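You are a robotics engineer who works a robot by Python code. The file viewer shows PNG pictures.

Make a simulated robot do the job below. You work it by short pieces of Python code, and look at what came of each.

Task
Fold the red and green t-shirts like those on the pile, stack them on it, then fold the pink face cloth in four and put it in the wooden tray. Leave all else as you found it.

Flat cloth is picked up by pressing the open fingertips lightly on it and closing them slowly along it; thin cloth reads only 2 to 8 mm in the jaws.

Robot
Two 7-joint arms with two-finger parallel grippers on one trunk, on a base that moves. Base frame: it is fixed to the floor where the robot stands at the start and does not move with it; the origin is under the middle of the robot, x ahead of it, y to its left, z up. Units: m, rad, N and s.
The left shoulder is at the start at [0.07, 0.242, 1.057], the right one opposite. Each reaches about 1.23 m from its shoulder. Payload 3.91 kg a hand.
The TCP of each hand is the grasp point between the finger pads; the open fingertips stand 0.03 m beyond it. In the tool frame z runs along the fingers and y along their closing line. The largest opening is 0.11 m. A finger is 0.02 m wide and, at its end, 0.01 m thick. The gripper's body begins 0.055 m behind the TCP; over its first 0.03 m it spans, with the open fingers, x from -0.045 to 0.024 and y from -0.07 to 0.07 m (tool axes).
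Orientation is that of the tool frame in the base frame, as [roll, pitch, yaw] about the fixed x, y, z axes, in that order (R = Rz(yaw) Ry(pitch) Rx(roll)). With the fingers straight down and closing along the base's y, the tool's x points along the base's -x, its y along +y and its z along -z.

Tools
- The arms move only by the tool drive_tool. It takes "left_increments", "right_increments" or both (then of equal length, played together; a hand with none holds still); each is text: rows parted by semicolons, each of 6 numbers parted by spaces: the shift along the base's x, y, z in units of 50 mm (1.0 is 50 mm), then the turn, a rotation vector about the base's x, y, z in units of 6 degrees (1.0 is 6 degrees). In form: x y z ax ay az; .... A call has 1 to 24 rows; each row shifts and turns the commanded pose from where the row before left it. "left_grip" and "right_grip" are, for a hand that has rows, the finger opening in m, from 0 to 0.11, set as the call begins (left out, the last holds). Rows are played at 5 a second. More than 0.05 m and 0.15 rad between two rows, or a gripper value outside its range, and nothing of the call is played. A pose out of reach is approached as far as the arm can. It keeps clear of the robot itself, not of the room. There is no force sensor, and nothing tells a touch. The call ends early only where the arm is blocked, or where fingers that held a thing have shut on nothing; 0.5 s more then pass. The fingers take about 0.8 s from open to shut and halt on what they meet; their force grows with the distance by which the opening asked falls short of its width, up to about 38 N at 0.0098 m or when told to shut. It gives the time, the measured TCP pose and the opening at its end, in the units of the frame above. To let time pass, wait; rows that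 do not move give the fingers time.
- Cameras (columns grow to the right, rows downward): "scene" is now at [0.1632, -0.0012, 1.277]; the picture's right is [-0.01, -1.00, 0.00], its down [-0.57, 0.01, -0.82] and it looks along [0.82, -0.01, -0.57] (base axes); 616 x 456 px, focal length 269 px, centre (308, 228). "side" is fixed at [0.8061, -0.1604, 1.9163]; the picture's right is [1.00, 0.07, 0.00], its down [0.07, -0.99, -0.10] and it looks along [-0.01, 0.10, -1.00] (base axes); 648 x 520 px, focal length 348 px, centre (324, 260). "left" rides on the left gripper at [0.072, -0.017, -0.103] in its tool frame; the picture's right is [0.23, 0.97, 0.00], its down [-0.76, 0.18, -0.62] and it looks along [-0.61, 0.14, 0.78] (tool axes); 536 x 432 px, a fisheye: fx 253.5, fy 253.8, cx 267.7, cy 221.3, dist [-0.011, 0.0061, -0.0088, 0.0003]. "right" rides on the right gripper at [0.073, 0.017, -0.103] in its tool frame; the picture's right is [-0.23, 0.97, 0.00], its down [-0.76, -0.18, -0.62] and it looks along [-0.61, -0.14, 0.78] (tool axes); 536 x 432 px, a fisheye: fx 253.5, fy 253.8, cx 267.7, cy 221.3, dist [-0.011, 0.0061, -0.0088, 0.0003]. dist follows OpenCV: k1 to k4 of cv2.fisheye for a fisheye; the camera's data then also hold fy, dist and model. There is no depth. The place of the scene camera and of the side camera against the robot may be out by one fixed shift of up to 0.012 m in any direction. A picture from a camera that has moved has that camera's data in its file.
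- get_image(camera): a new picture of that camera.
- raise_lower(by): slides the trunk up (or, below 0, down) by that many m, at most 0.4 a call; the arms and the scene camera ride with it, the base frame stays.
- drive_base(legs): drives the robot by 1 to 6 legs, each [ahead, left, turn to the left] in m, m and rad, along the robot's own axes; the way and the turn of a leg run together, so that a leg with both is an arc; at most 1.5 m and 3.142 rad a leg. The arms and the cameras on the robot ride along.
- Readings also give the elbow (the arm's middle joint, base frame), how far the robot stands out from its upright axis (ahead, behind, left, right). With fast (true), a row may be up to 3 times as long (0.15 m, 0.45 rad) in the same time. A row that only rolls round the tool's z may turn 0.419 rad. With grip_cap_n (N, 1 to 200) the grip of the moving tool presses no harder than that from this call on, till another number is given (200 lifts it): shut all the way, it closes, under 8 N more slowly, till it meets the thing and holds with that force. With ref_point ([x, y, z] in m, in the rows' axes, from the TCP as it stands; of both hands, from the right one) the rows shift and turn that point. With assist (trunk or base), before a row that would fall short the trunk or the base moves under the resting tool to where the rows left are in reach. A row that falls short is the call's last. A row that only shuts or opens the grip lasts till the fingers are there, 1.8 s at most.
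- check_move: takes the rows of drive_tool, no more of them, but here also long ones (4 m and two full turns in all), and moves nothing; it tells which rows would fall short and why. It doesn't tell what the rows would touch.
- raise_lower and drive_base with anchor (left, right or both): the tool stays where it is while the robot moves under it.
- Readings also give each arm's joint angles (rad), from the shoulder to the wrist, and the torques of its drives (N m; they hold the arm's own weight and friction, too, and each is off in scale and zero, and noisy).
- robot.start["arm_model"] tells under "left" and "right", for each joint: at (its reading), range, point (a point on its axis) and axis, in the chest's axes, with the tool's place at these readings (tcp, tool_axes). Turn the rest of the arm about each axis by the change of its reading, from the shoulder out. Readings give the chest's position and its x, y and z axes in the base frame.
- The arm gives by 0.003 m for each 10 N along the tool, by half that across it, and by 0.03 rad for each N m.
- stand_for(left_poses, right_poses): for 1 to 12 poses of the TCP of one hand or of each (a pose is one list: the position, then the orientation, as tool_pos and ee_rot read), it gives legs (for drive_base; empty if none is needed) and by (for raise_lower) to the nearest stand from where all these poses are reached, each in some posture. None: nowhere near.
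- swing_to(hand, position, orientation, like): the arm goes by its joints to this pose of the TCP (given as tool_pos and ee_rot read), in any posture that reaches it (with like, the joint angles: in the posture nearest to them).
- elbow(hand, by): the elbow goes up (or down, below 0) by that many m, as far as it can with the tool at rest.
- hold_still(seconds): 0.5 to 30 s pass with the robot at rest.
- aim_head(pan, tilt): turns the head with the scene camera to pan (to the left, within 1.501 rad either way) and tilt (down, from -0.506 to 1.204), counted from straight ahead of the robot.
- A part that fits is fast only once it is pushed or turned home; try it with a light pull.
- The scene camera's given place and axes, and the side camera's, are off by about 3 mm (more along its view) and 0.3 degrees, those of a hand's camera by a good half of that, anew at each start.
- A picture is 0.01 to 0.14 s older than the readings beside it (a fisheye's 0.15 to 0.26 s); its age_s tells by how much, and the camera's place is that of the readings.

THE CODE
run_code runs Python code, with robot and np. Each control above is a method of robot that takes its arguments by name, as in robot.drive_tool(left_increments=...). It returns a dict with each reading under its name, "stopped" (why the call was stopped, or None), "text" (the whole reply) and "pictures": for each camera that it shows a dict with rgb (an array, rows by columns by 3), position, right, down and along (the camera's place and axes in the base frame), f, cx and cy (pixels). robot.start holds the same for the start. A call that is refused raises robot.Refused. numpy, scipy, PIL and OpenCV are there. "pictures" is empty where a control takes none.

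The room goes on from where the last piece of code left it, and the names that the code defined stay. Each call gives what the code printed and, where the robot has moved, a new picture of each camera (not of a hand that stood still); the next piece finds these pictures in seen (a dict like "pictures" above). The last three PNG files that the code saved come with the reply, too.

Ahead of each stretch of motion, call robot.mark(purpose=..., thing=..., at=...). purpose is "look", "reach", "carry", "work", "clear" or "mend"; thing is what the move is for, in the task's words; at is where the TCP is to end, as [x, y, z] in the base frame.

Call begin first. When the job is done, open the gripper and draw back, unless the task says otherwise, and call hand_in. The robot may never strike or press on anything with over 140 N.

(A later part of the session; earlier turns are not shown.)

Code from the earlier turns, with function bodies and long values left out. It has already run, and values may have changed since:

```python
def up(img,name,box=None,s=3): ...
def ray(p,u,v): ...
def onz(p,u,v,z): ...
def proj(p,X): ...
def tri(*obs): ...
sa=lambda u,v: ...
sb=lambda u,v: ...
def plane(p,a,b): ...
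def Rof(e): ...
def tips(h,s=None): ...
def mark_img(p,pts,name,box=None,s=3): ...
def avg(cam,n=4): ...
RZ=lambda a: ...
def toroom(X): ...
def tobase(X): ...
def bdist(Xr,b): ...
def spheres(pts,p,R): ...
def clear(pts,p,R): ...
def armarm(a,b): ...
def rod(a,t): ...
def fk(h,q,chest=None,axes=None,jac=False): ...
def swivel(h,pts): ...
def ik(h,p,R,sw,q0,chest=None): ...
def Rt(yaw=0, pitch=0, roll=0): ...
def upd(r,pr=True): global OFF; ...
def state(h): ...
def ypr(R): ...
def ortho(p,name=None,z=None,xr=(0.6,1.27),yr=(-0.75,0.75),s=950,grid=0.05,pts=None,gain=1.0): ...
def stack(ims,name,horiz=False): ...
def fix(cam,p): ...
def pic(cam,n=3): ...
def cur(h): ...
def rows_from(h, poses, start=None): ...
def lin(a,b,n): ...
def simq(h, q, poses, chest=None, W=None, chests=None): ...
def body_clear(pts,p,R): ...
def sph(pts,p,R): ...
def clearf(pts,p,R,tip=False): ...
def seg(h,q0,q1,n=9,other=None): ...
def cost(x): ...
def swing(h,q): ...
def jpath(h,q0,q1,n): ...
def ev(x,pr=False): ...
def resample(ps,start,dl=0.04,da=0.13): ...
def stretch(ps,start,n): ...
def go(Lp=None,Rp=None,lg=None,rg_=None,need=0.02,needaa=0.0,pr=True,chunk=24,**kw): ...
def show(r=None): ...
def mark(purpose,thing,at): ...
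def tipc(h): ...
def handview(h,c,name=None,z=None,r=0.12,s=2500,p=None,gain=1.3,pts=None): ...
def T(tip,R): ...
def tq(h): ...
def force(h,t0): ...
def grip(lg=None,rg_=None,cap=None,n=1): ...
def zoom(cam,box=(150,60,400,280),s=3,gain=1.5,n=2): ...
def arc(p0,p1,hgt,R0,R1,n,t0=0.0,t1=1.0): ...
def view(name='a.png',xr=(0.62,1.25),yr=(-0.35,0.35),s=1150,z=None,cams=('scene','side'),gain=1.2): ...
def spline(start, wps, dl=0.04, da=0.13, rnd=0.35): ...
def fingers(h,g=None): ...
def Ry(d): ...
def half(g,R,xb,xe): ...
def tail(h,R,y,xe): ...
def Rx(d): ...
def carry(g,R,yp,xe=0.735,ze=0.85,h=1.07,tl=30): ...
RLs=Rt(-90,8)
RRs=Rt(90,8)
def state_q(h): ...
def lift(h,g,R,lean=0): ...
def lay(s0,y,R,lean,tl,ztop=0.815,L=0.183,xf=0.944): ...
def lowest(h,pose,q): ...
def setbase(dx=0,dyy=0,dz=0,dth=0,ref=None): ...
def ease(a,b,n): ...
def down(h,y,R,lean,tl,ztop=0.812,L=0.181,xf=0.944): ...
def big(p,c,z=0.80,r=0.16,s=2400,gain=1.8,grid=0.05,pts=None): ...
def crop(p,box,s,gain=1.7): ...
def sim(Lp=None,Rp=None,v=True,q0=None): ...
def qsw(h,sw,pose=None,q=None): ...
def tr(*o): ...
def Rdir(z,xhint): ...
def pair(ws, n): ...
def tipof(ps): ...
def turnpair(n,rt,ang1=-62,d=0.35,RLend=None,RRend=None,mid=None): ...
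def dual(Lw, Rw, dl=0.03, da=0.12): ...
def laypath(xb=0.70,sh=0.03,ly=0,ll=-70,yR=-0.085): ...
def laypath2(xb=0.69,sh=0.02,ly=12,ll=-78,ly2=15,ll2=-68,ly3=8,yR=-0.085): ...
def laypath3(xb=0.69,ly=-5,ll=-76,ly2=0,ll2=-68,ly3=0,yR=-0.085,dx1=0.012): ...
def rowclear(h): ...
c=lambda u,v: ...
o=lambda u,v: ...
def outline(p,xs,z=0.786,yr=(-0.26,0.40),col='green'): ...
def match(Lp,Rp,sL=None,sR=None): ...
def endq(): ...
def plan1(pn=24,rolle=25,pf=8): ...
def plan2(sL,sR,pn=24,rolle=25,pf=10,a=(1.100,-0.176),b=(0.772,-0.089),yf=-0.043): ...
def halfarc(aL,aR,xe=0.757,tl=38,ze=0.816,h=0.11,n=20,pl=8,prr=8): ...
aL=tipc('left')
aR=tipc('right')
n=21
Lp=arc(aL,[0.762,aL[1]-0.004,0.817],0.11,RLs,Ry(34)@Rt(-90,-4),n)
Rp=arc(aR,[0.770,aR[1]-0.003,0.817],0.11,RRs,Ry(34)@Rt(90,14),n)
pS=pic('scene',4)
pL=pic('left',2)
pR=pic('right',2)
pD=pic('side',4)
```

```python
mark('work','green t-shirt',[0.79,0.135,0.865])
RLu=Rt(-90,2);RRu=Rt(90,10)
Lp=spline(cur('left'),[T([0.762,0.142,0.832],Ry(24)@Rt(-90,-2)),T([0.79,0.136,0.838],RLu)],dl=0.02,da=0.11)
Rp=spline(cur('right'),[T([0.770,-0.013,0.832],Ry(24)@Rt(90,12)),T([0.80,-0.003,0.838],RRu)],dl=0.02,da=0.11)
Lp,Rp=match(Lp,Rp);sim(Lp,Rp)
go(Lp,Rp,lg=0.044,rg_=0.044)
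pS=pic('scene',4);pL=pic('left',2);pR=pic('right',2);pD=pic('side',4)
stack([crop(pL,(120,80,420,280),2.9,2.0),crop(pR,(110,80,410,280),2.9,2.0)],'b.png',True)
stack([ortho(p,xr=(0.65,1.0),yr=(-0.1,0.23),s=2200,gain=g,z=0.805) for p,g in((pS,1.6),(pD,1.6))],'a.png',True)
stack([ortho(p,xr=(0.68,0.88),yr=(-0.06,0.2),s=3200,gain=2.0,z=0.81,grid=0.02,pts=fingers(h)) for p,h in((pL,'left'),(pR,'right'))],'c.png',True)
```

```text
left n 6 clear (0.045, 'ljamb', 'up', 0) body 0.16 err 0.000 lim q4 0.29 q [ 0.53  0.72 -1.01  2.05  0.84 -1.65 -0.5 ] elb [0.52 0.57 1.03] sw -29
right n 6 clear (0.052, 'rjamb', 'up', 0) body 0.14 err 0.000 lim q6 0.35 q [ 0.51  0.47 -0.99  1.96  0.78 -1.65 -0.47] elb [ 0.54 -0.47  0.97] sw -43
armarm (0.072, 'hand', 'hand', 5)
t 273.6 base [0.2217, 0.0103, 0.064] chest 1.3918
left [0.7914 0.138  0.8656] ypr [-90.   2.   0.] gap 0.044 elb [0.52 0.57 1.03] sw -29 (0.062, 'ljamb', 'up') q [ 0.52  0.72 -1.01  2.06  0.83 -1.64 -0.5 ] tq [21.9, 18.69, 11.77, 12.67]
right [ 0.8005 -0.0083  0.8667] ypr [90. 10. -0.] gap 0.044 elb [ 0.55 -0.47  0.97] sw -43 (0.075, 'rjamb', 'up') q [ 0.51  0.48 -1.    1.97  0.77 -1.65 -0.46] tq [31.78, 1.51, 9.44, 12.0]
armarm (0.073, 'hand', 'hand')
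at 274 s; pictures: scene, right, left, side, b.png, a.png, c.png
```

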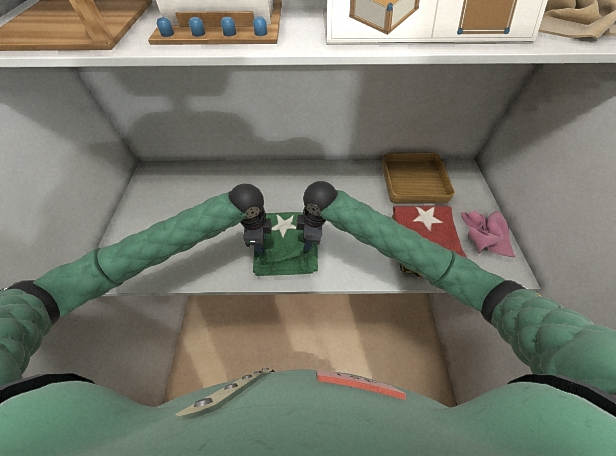

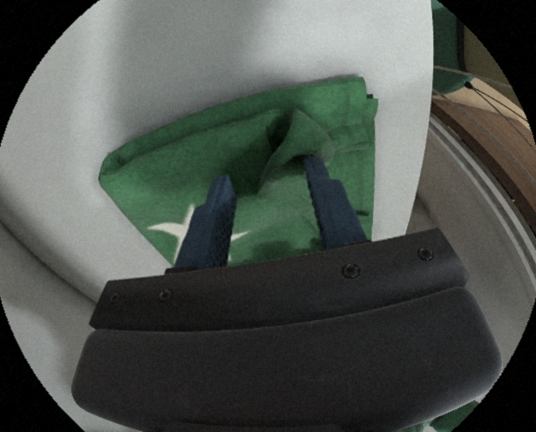

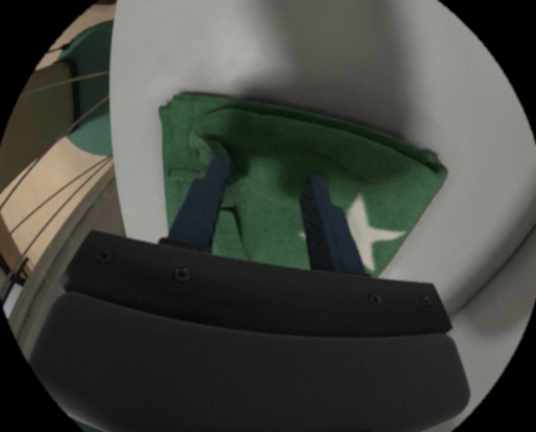

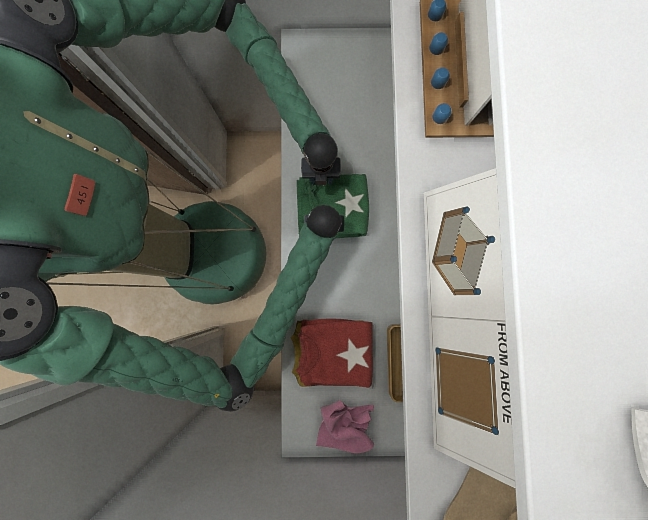

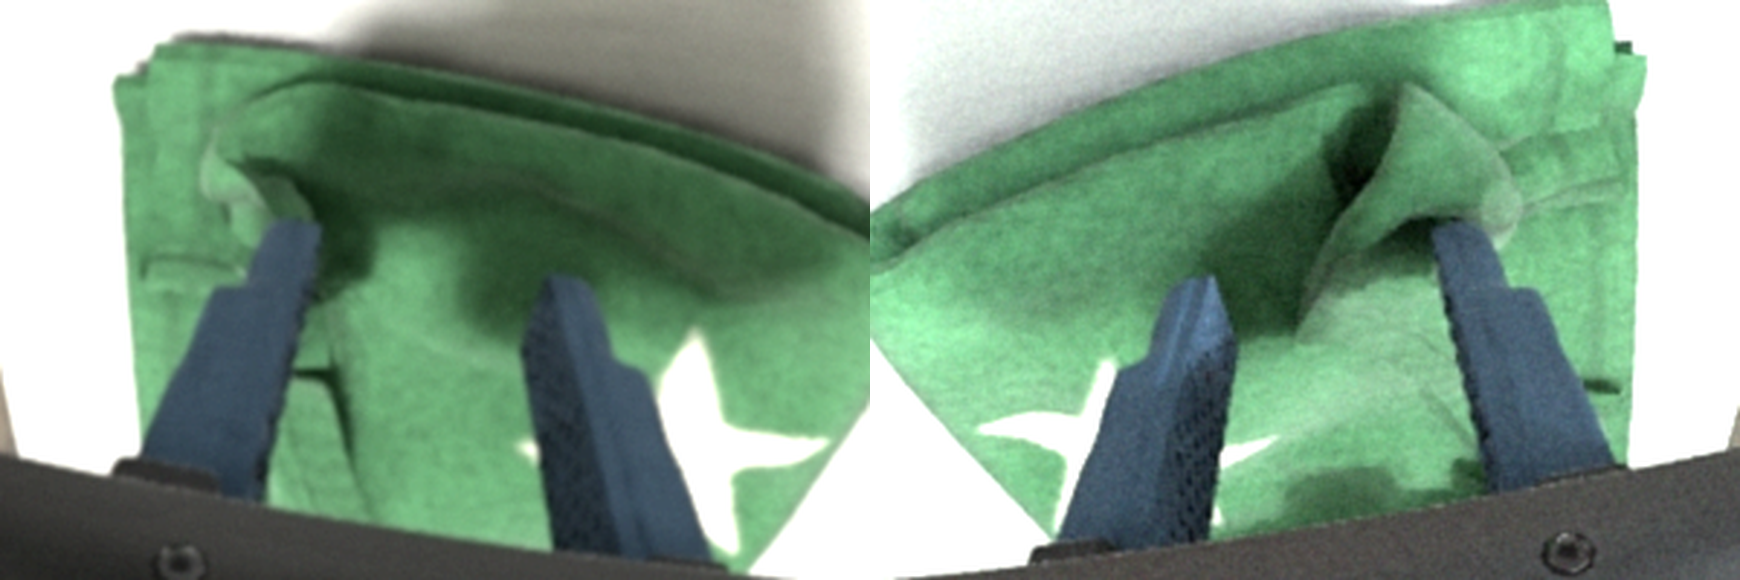

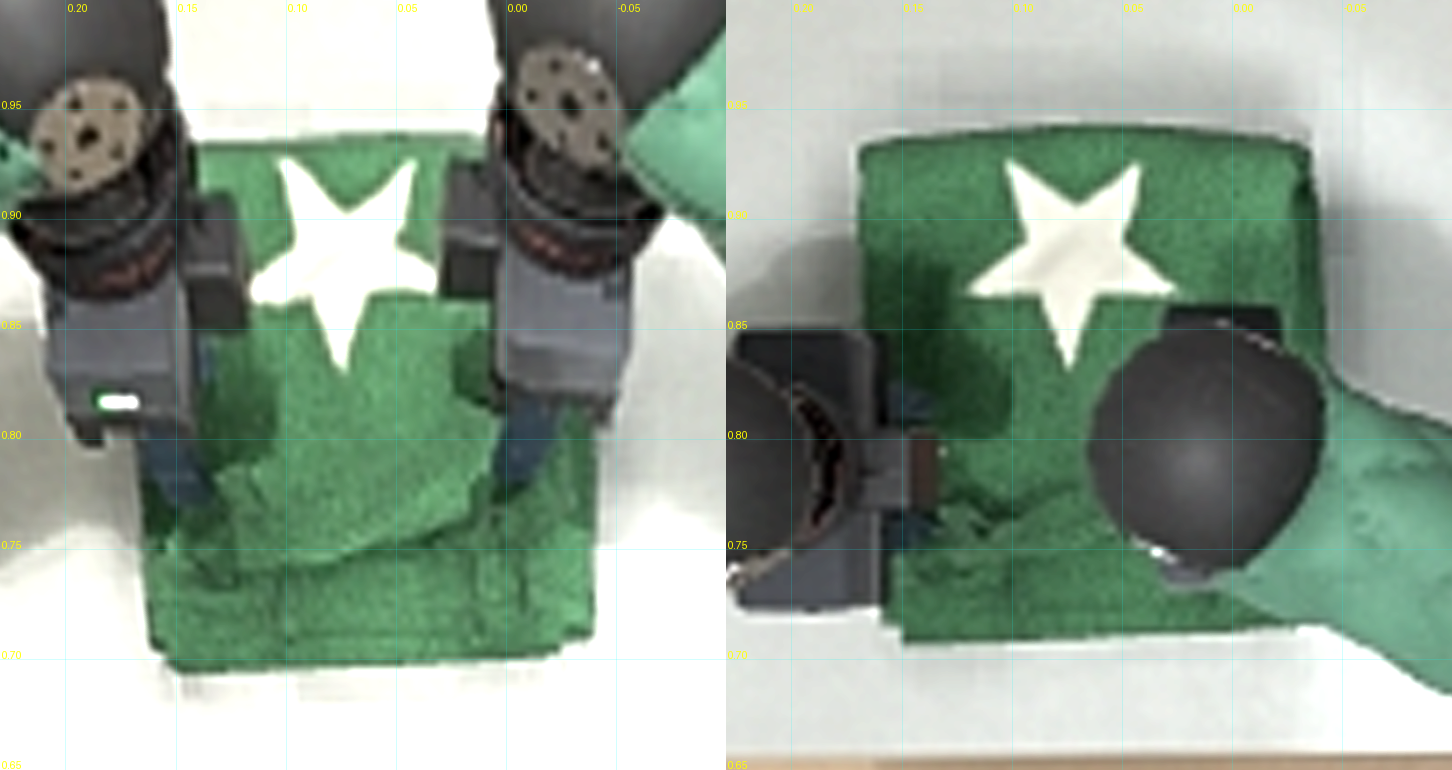

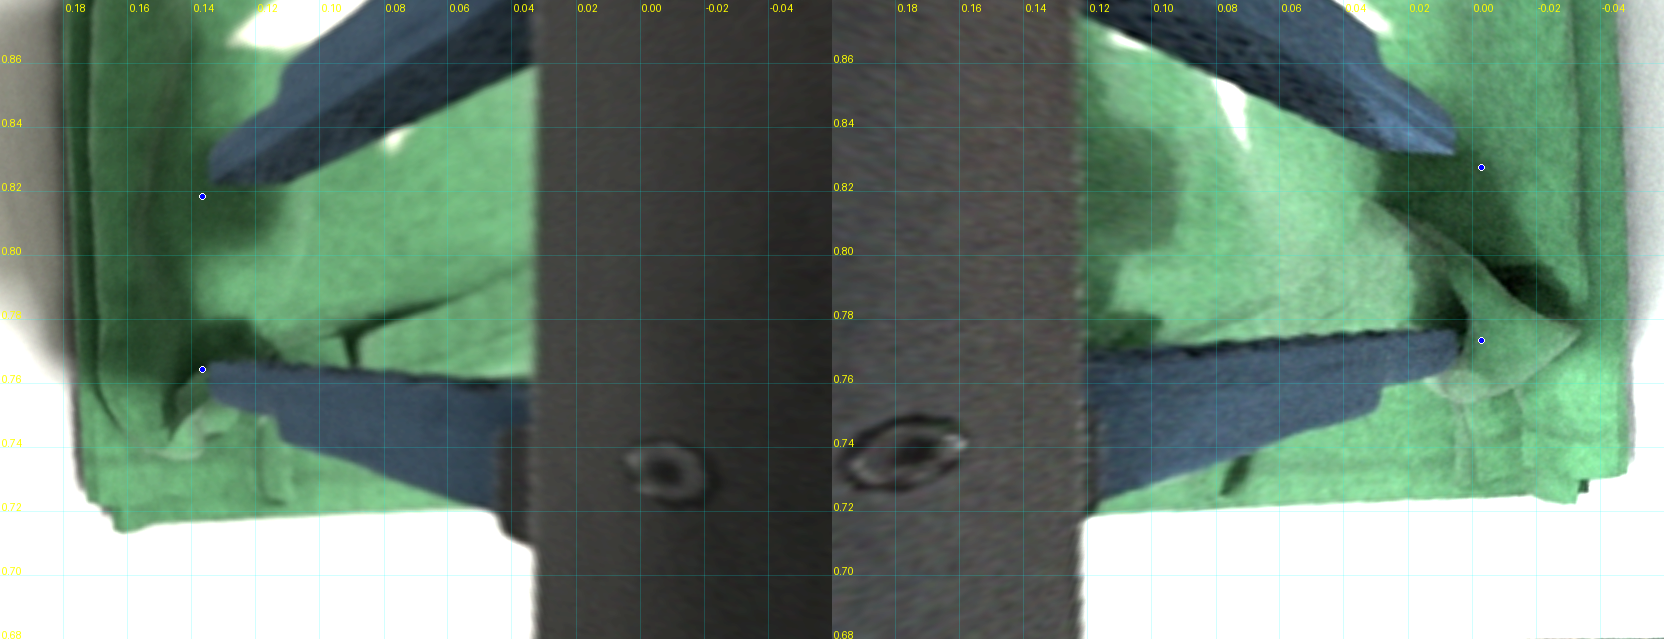

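```python
RLb=Ry(-15)@Rt(-90,10);RRb=Ry(-15)@Rt(90,14)
Lp=spline(cur('left'),[T([0.805,0.126,0.84],RLb),T([0.812,0.122,0.825],RLb)],dl=0.012)
Rp=spline(cur('right'),[T([0.828,0.008,0.842],RRb),T([0.838,0.011,0.828],RRb)],dl=0.012)
Lp,Rp=match(Lp,Rp)
L2=spline(Lp[-1],[T([0.806,0.122,0.807],RLb),T([0.79,0.122,0.806],RLb),T([0.73,0.124,0.806],Ry(-8)@Rt(-90,10)),T([0.70,0.126,0.808],Ry(-3)@Rt(-90,10)),T([0.70,0.13,0.84],Ry(0)@Rt(-90,8))],dl=0.011)
R2=spline(Rp[-1],[T([0.832,0.011,0.807],RRb),T([0.81,0.011,0.806],RRb),T([0.735,0.010,0.806],Ry(-8)@Rt(90,14)),T([0.70,0.008,0.808],Ry(-3)@Rt(90,14)),T([0.70,0.003,0.84],Ry(0)@Rt(90,10))],dl=0.011)
L2,R2=match(L2,R2,Lp[-1],Rp[-1])
sim(Lp+L2,Rp+R2);print(len(Lp),len(L2));print(np.c_[tipof(Lp+L2),tipof(Rp+R2)].round(3))
```

```text
left n 22 clear (0.045, 'ljamb', 'up', 20) body 0.20 err 0.000 lim q4 0.29 q [ 0.39  0.8  -0.99  2.23  0.82 -1.57 -0.43] elb [0.46 0.6  1.03] sw -29
right n 22 clear (0.064, 'rjamb', 'up', 19) body 0.15 err 0.000 lim q6 0.28 q [ 0.4   0.5  -1.04  2.14  0.7  -1.69 -0.35] elb [ 0.5  -0.48  0.95] sw -46
armarm (0.069, 'hand', 'hand', 6)
5 17
[[0.795 0.134 0.837 0.808 0.    0.838]
 [0.8   0.13  0.838 0.816 0.003 0.84 ]
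 [0.804 0.127 0.836 0.824 0.006 0.84 ]
 [0.809 0.124 0.832 0.832 0.009 0.836]
 [0.812 0.122 0.825 0.838 0.011 0.828]
 [0.809 0.122 0.816 0.835 0.011 0.818]
 [0.804 0.122 0.809 0.829 0.011 0.809]
 [0.796 0.122 0.807 0.819 0.011 0.806]
 [0.787 0.122 0.806 0.808 0.011 0.806]
 [0.778 0.122 0.806 0.798 0.011 0.806]
 [0.769 0.123 0.806 0.787 0.011 0.806]
 [0.76  0.123 0.806 0.777 0.011 0.806]
 [0.752 0.123 0.806 0.766 0.01  0.806]
 [0.743 0.124 0.806 0.756 0.01  0.806]
 [0.734 0.124 0.806 0.746 0.01  0.806]
 [0.726 0.124 0.806 0.736 0.01  0.806]
 [0.717 0.125 0.807 0.725 0.009 0.807]
 [0.709 0.126 0.809 0.715 0.009 0.807]
 [0.703 0.127 0.814 0.706 0.008 0.81 ]
 [0.7   0.128 0.822 0.701 0.006 0.819]
 [0.7   0.129 0.831 0.7   0.005 0.829]
 [0.7   0.13  0.84  0.7   0.003 0.84 ]]
at 274 s; pictures: none, as the robot has not moved
```

```python
Lp=spline(cur('left'),[T([0.80,0.128,0.85],RLb),T([0.814,0.122,0.828],RLb)],dl=0.011)
Rp=spline(cur('right'),[T([0.822,0.006,0.852],RRb),T([0.840,0.011,0.83],RRb)],dl=0.011)
Lp,Rp=match(Lp,Rp)
go(Lp+L2[:12],Rp+R2[:12],lg=0.012,rg_=0.012,need=0.0)
pS=pic('scene',4);pL=pic('left',2);pR=pic('right',2);pD=pic('side',4)
stack([crop(pL,(150,80,450,280),2.9,2.0),crop(pR,(80,80,380,280),2.9,2.0)],'b.png',True)
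stack([ortho(p,xr=(0.65,1.0),yr=(-0.1,0.23),s=2200,gain=g,z=0.805) for p,g in((pS,1.6),(pD,1.6))],'a.png',True)
```

```text
t 277.7 base [0.2217, 0.0103, 0.064] chest 1.3919
left [0.7198 0.1299 0.8368] ypr [-89.  10.  -6.] gap 0.0117 elb [0.47 0.59 1.02] sw -30 (0.047, 'ljamb', 'up') q [ 0.4   0.76 -0.99  2.11  0.91 -1.53 -0.5 ] tq [18.9, 21.21, 10.84, 13.18]
right [0.7281 0.002  0.8359] ypr [88. 14.  7.] gap 0.0114 elb [ 0.5  -0.48  0.95] sw -45 (0.066, 'rjamb', 'up') q [ 0.4   0.48 -0.99  2.01  0.81 -1.61 -0.43] tq [28.12, 1.68, 8.2, 12.77]
armarm (0.071, 'hand', 'hand')
at 278 s; pictures: scene, right, left, side, b.png, a.png
```

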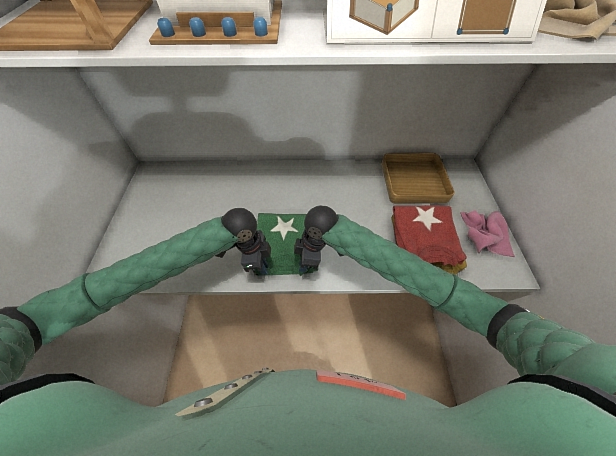

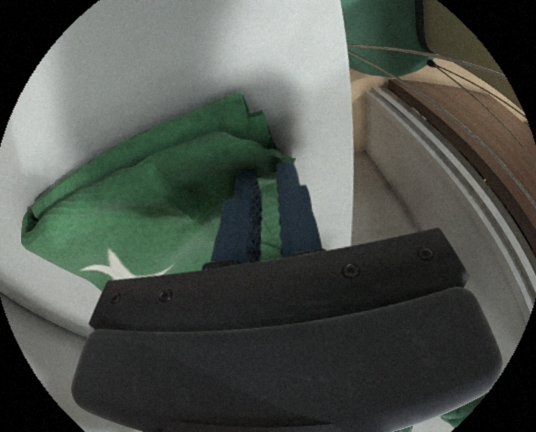

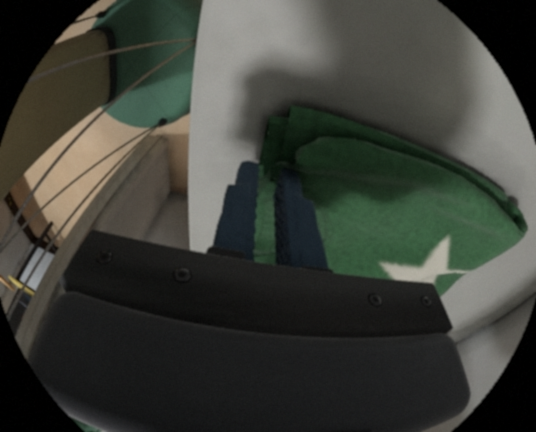

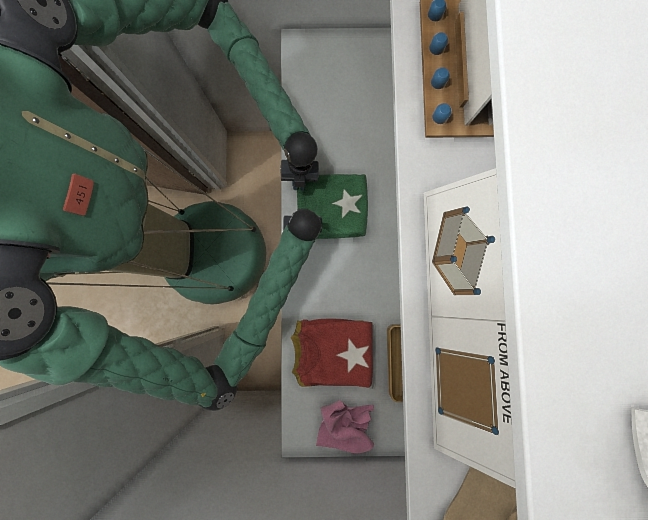

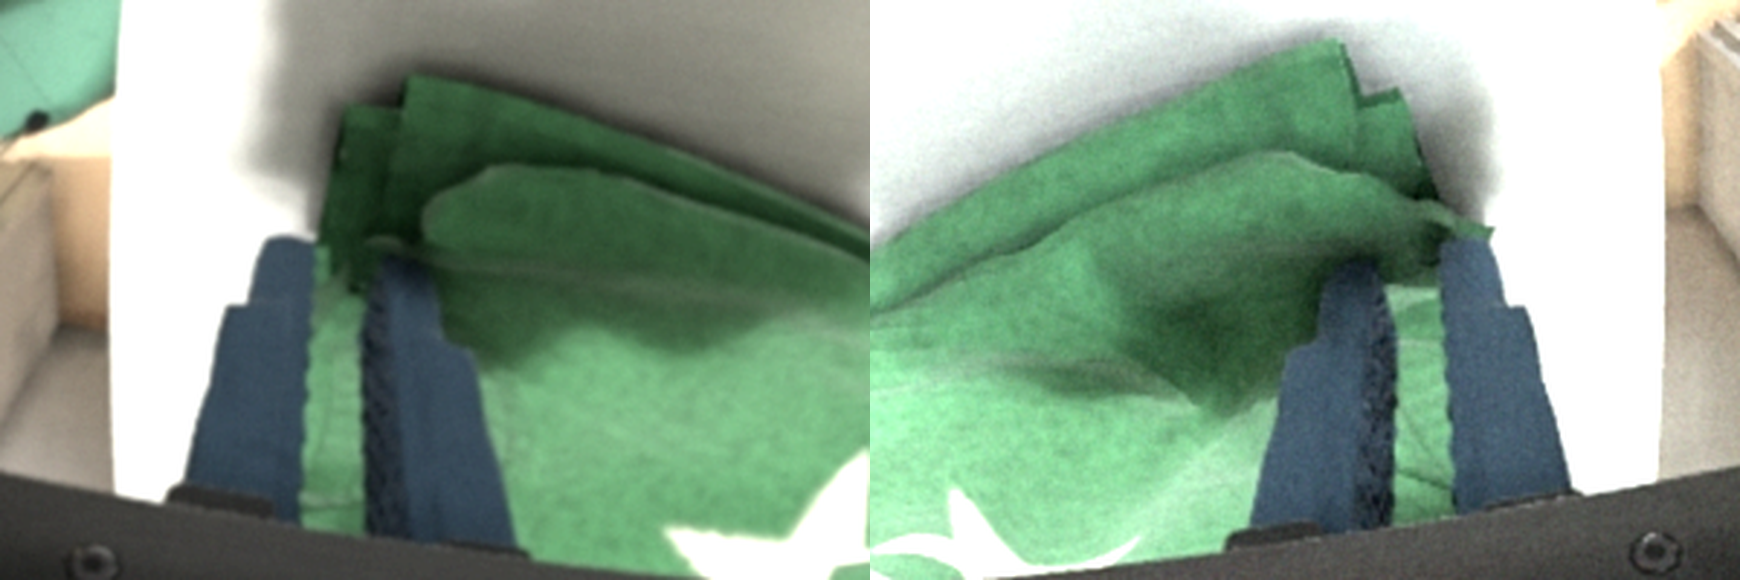

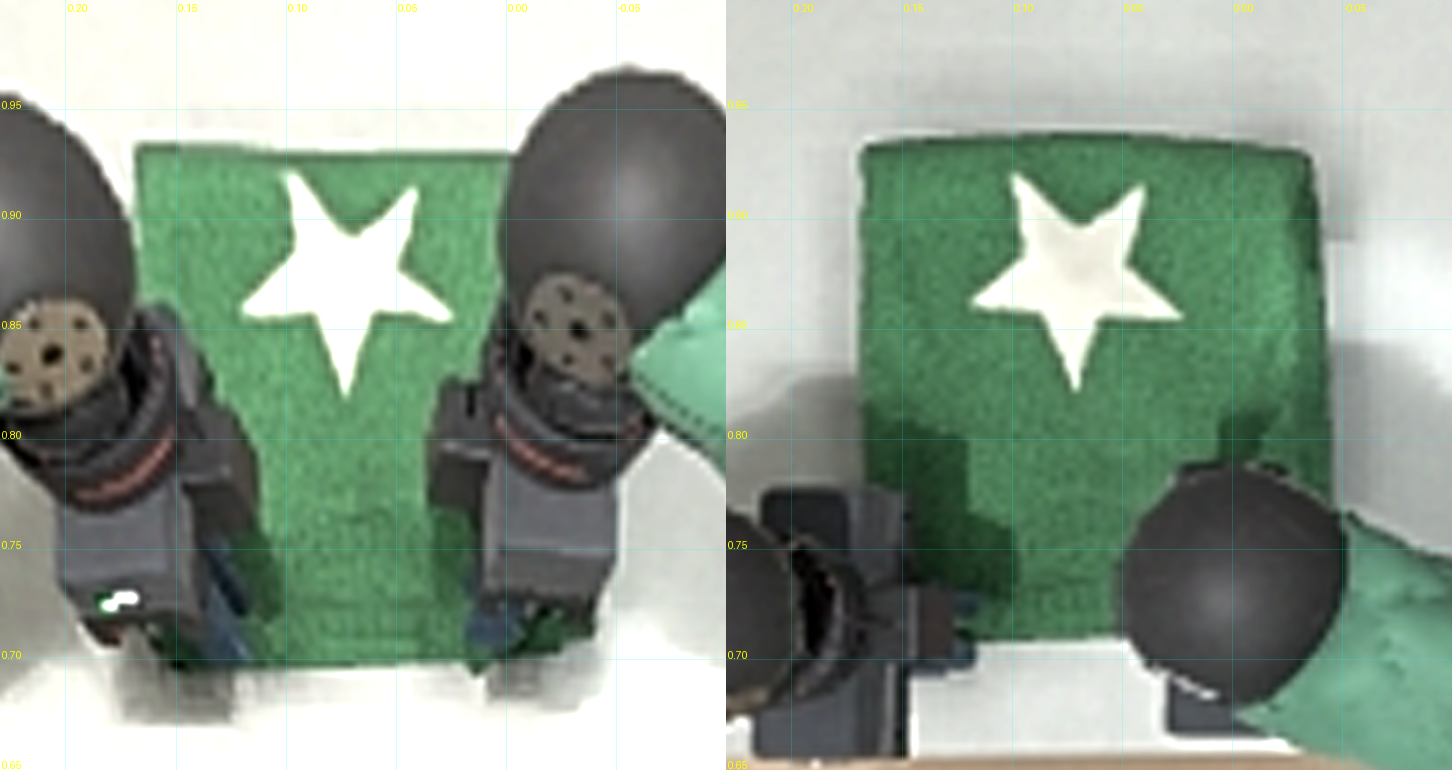

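```python
RLc=Ry(2)@Rt(-90,8);RRc=Ry(2)@Rt(90,8)
mark('reach','green t-shirt',[0.735,0.134,0.815])
Lp=spline(cur('left'),[T([0.712,0.126,0.83],Ry(-3)@Rt(-90,9)),T([0.73,0.13,0.845],RLc)],dl=0.012)
Rp=spline(cur('right'),[T([0.719,0.007,0.83],Ry(-3)@Rt(90,12)),T([0.735,-0.002,0.845],RRc)],dl=0.012)
Lp,Rp=match(Lp,Rp)
go(Lp,Rp,need=0.0,pr=False);grip(0.044,0.044)
pS=pic('scene',4);pL=pic('left',2);pR=pic('right',2);pD=pic('side',4)
stack([crop(pL,(150,60,450,260),2.9,2.0),crop(pR,(80,60,380,260),2.9,2.0)],'b.png',True)
stack([ortho(p,xr=(0.65,1.0),yr=(-0.1,0.23),s=2200,gain=g,z=0.80) for p,g in((pS,1.6),(pD,1.6))],'a.png',True)
stack([ortho(p,xr=(0.67,0.85),yr=(-0.06,0.2),s=3200,gain=2.0,z=0.79,grid=0.02,pts=fingers(h)) for p,h in((pL,'left'),(pR,'right'))],'c.png',True)
```

```text
t 280.5 gaps 0.0438 0.0436 None
at 281 s; pictures: scene, right, left, side, b.png, a.png, c.png
```

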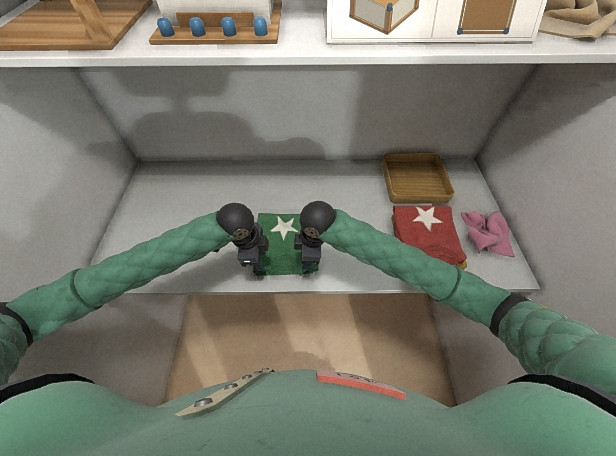

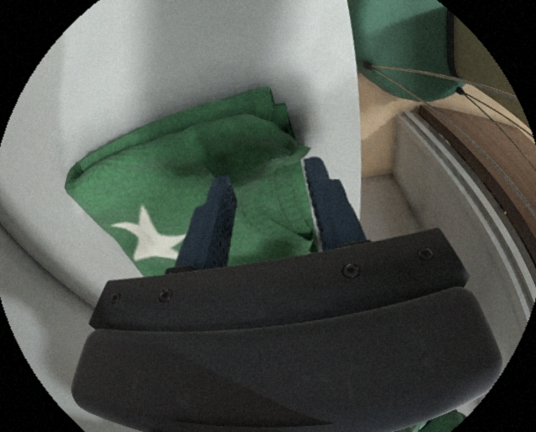

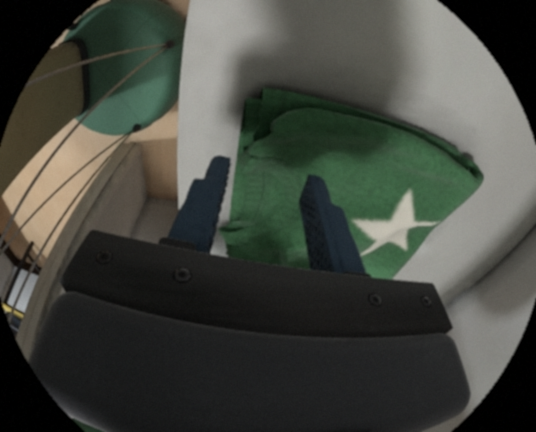

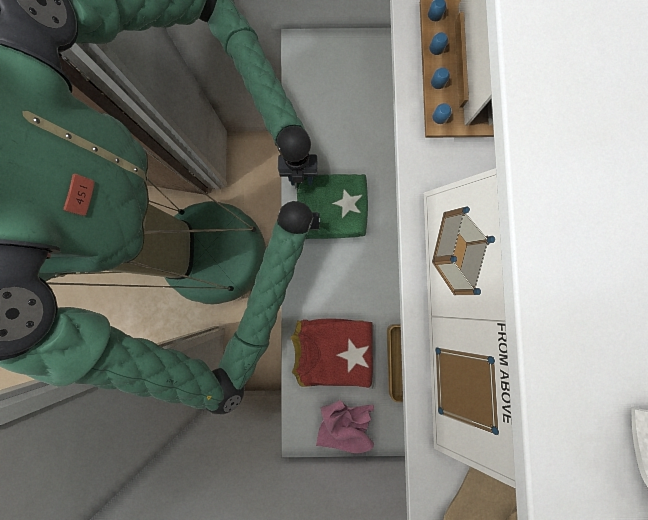

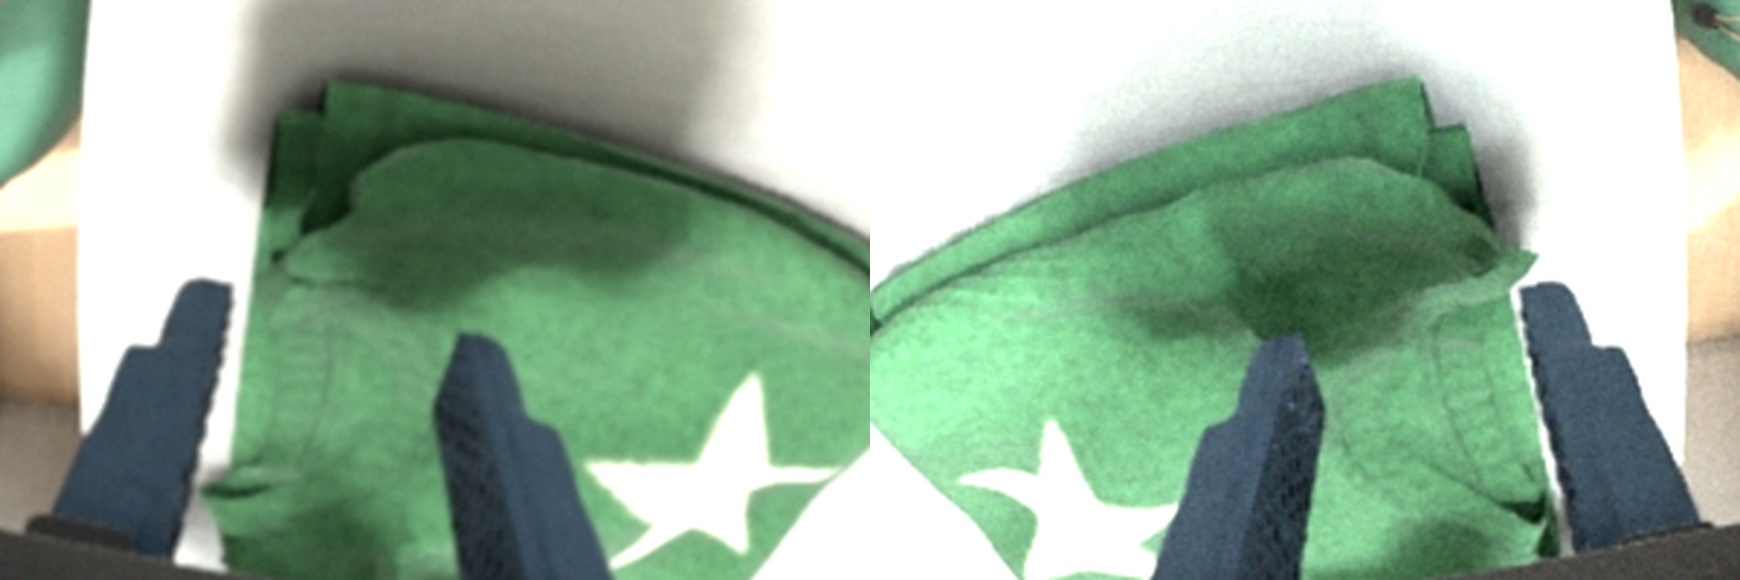

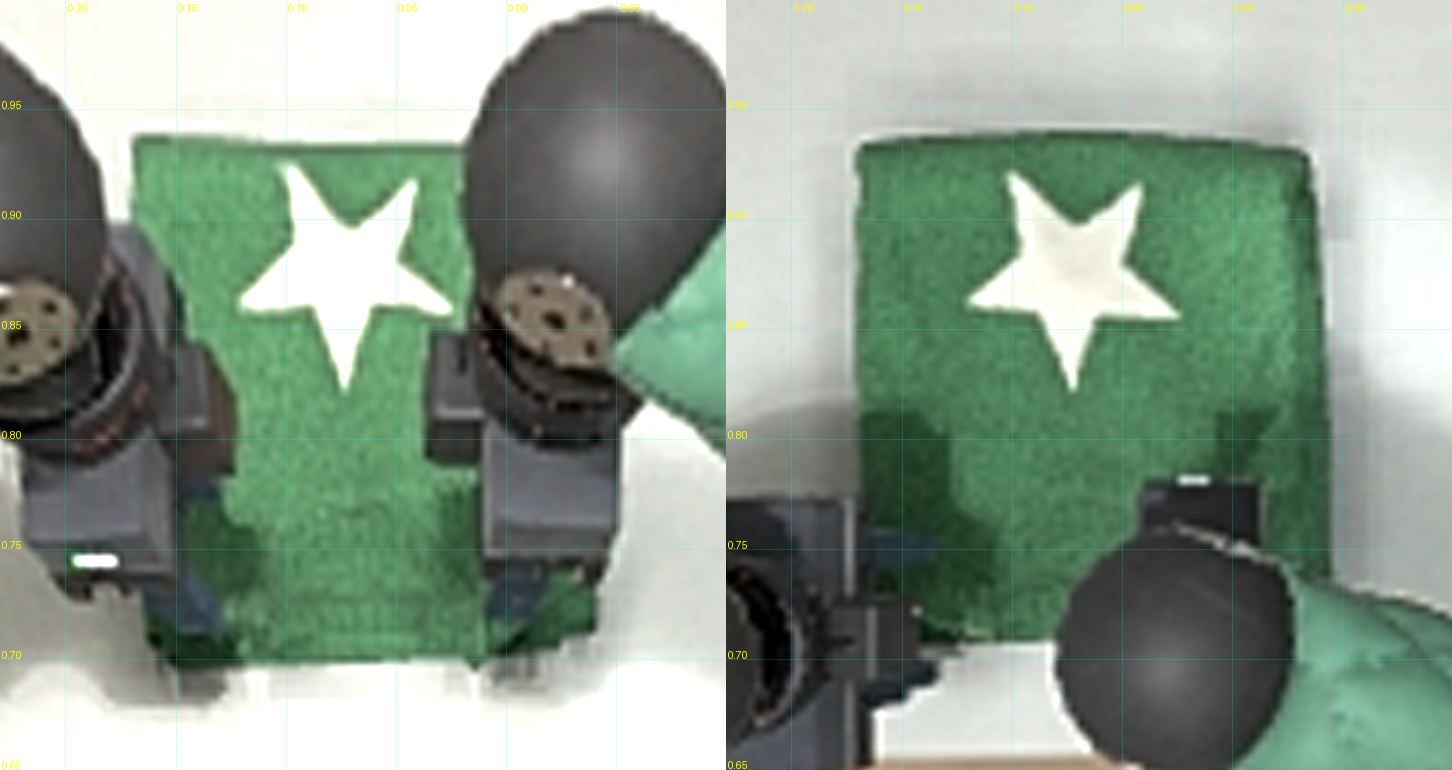

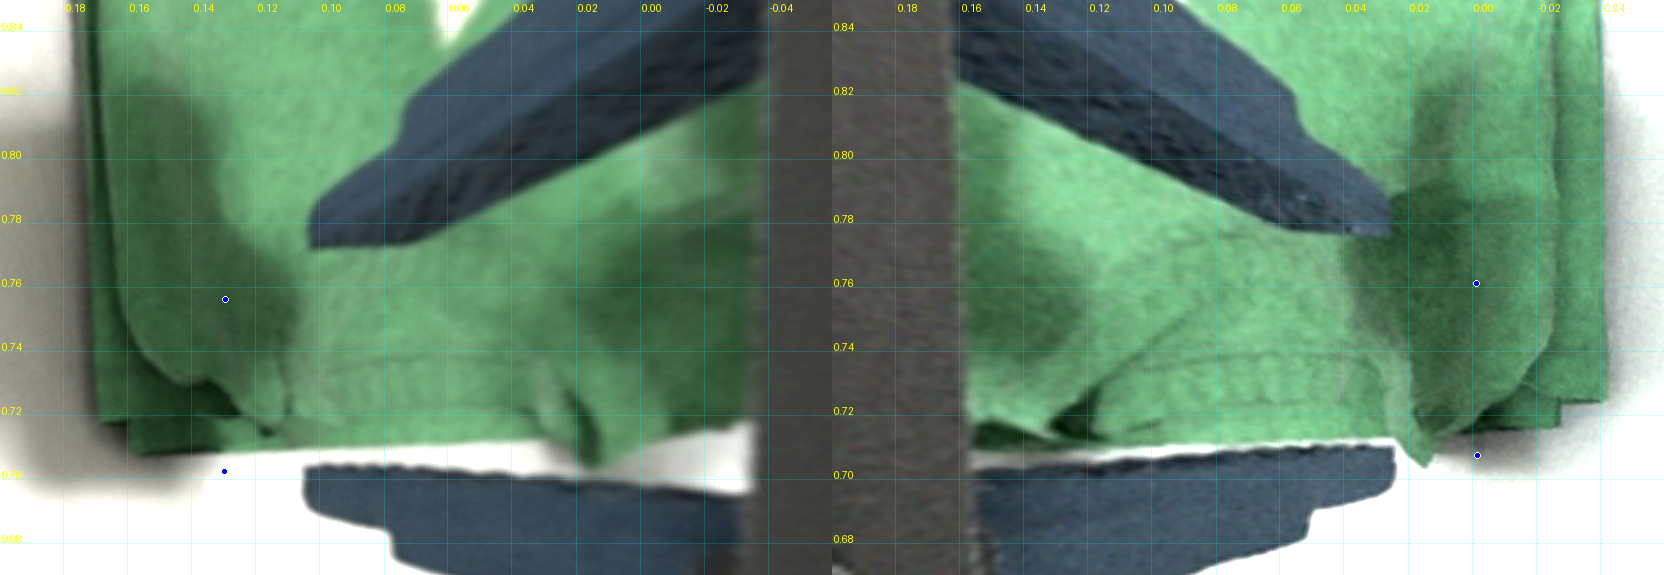

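```python
cL=np.array([0.735,0.128,0.783]);cR=np.array([0.740,-0.001,0.783])
t0L,t0R=tq('left'),tq('right')
go(ease(cur('left'),T(cL,RLc),5),ease(cur('right'),T(cR,RRc),5),need=0.0,pr=False)
print(force('left',t0L),force('right',t0R),tipc('left'),tipc('right'))
grip(0,0,cap=7)
grip(0,0,cap=30)
pS=pic('scene',4);pL=pic('left',2);pR=pic('right',2);pD=pic('side',4)
stack([crop(pL,(190,80,400,240),4,2.2),crop(pR,(130,80,340,240),4,2.2)],'b.png',True)
stack([ortho(p,xr=(0.65,1.0),yr=(-0.1,0.23),s=2200,gain=g,z=0.80) for p,g in((pS,1.6),(pD,1.6))],'a.png',True)
```

```text
[-2.3  3.5 11.1] [-0.2 -2.1 11.5] [0.73464553 0.12781084 0.78699861] [ 0.7398412  -0.0013831   0.78743442]
t 284.5 gaps 0.0165 0.0172 None
t 286.2 gaps 0.0046 0.0042 None
at 287 s; pictures: scene, right, left, side, b.png, a.png
```

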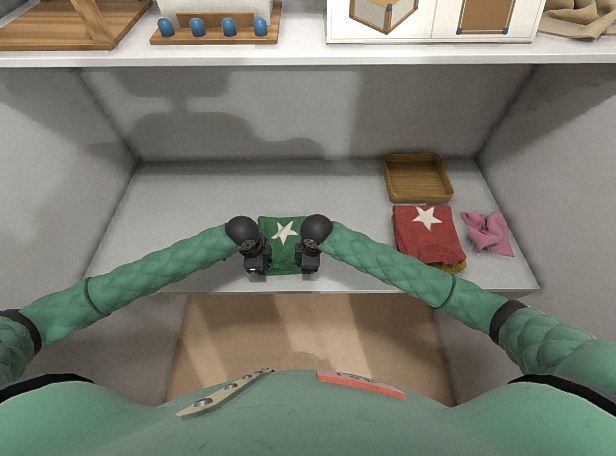

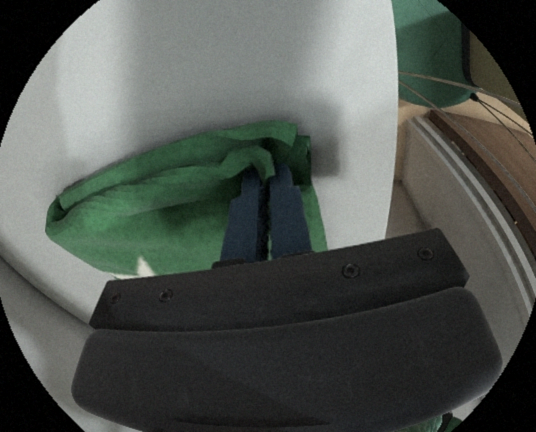

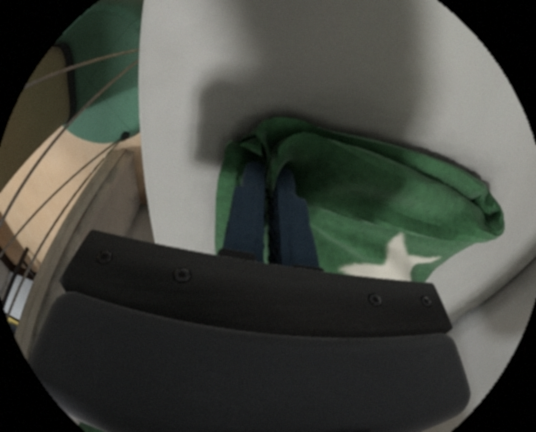

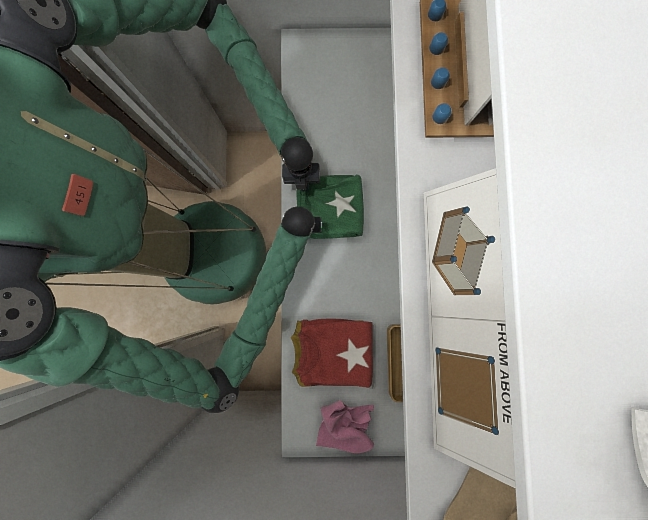

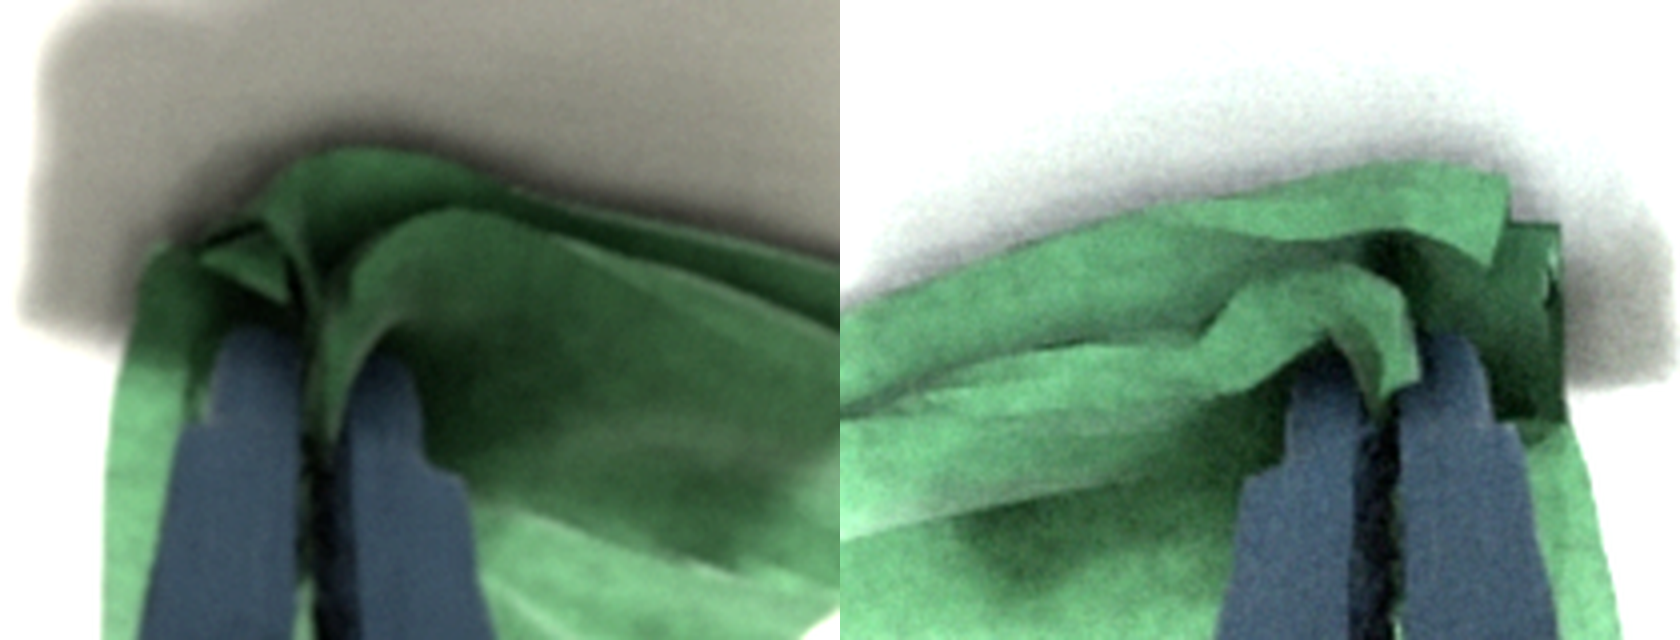

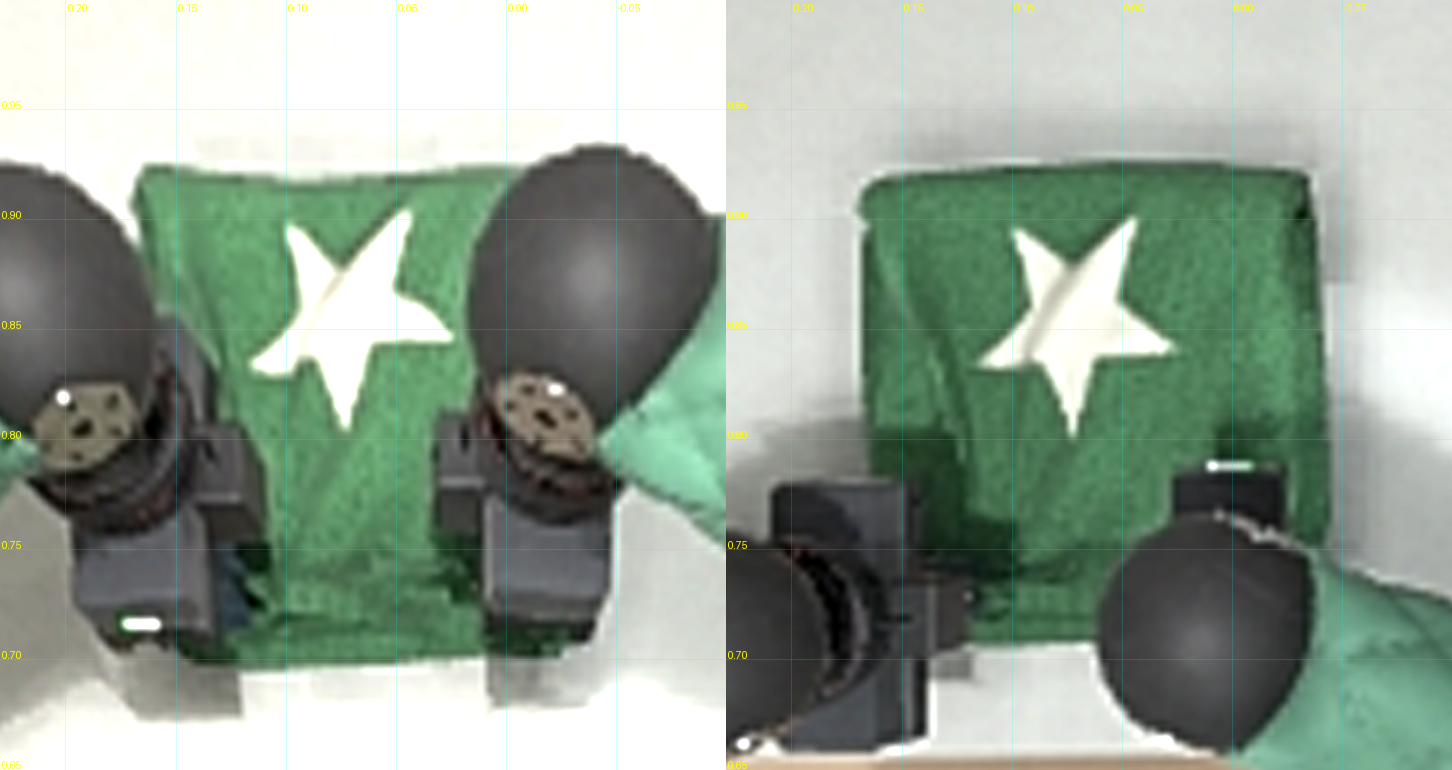

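```python
mark('mend','green t-shirt',T(cL,RLc)[0])
grip(0.046,0.046,cap=7)
pS=pic('scene',4);pL=pic('left',2);pR=pic('right',2);pD=pic('side',4)
stack([crop(pL,(190,80,400,240),4,2.4),crop(pR,(130,80,340,240),4,2.4)],'b.png',True)
stack([ortho(p,xr=(0.65,1.0),yr=(-0.1,0.23),s=2200,gain=g,z=0.80) for p,g in((pS,1.6),(pD,1.6))],'a.png',True)
print(tipc('left'),tipc('right'))
```

```text
t 287.6 gaps 0.046 0.0453 None
[0.73459973 0.12782427 0.7869079 ] [ 7.40304062e-01 -6.48053110e-04  7.86918853e-01]
at 288 s; pictures: scene, right, left, side, b.png, a.png
```

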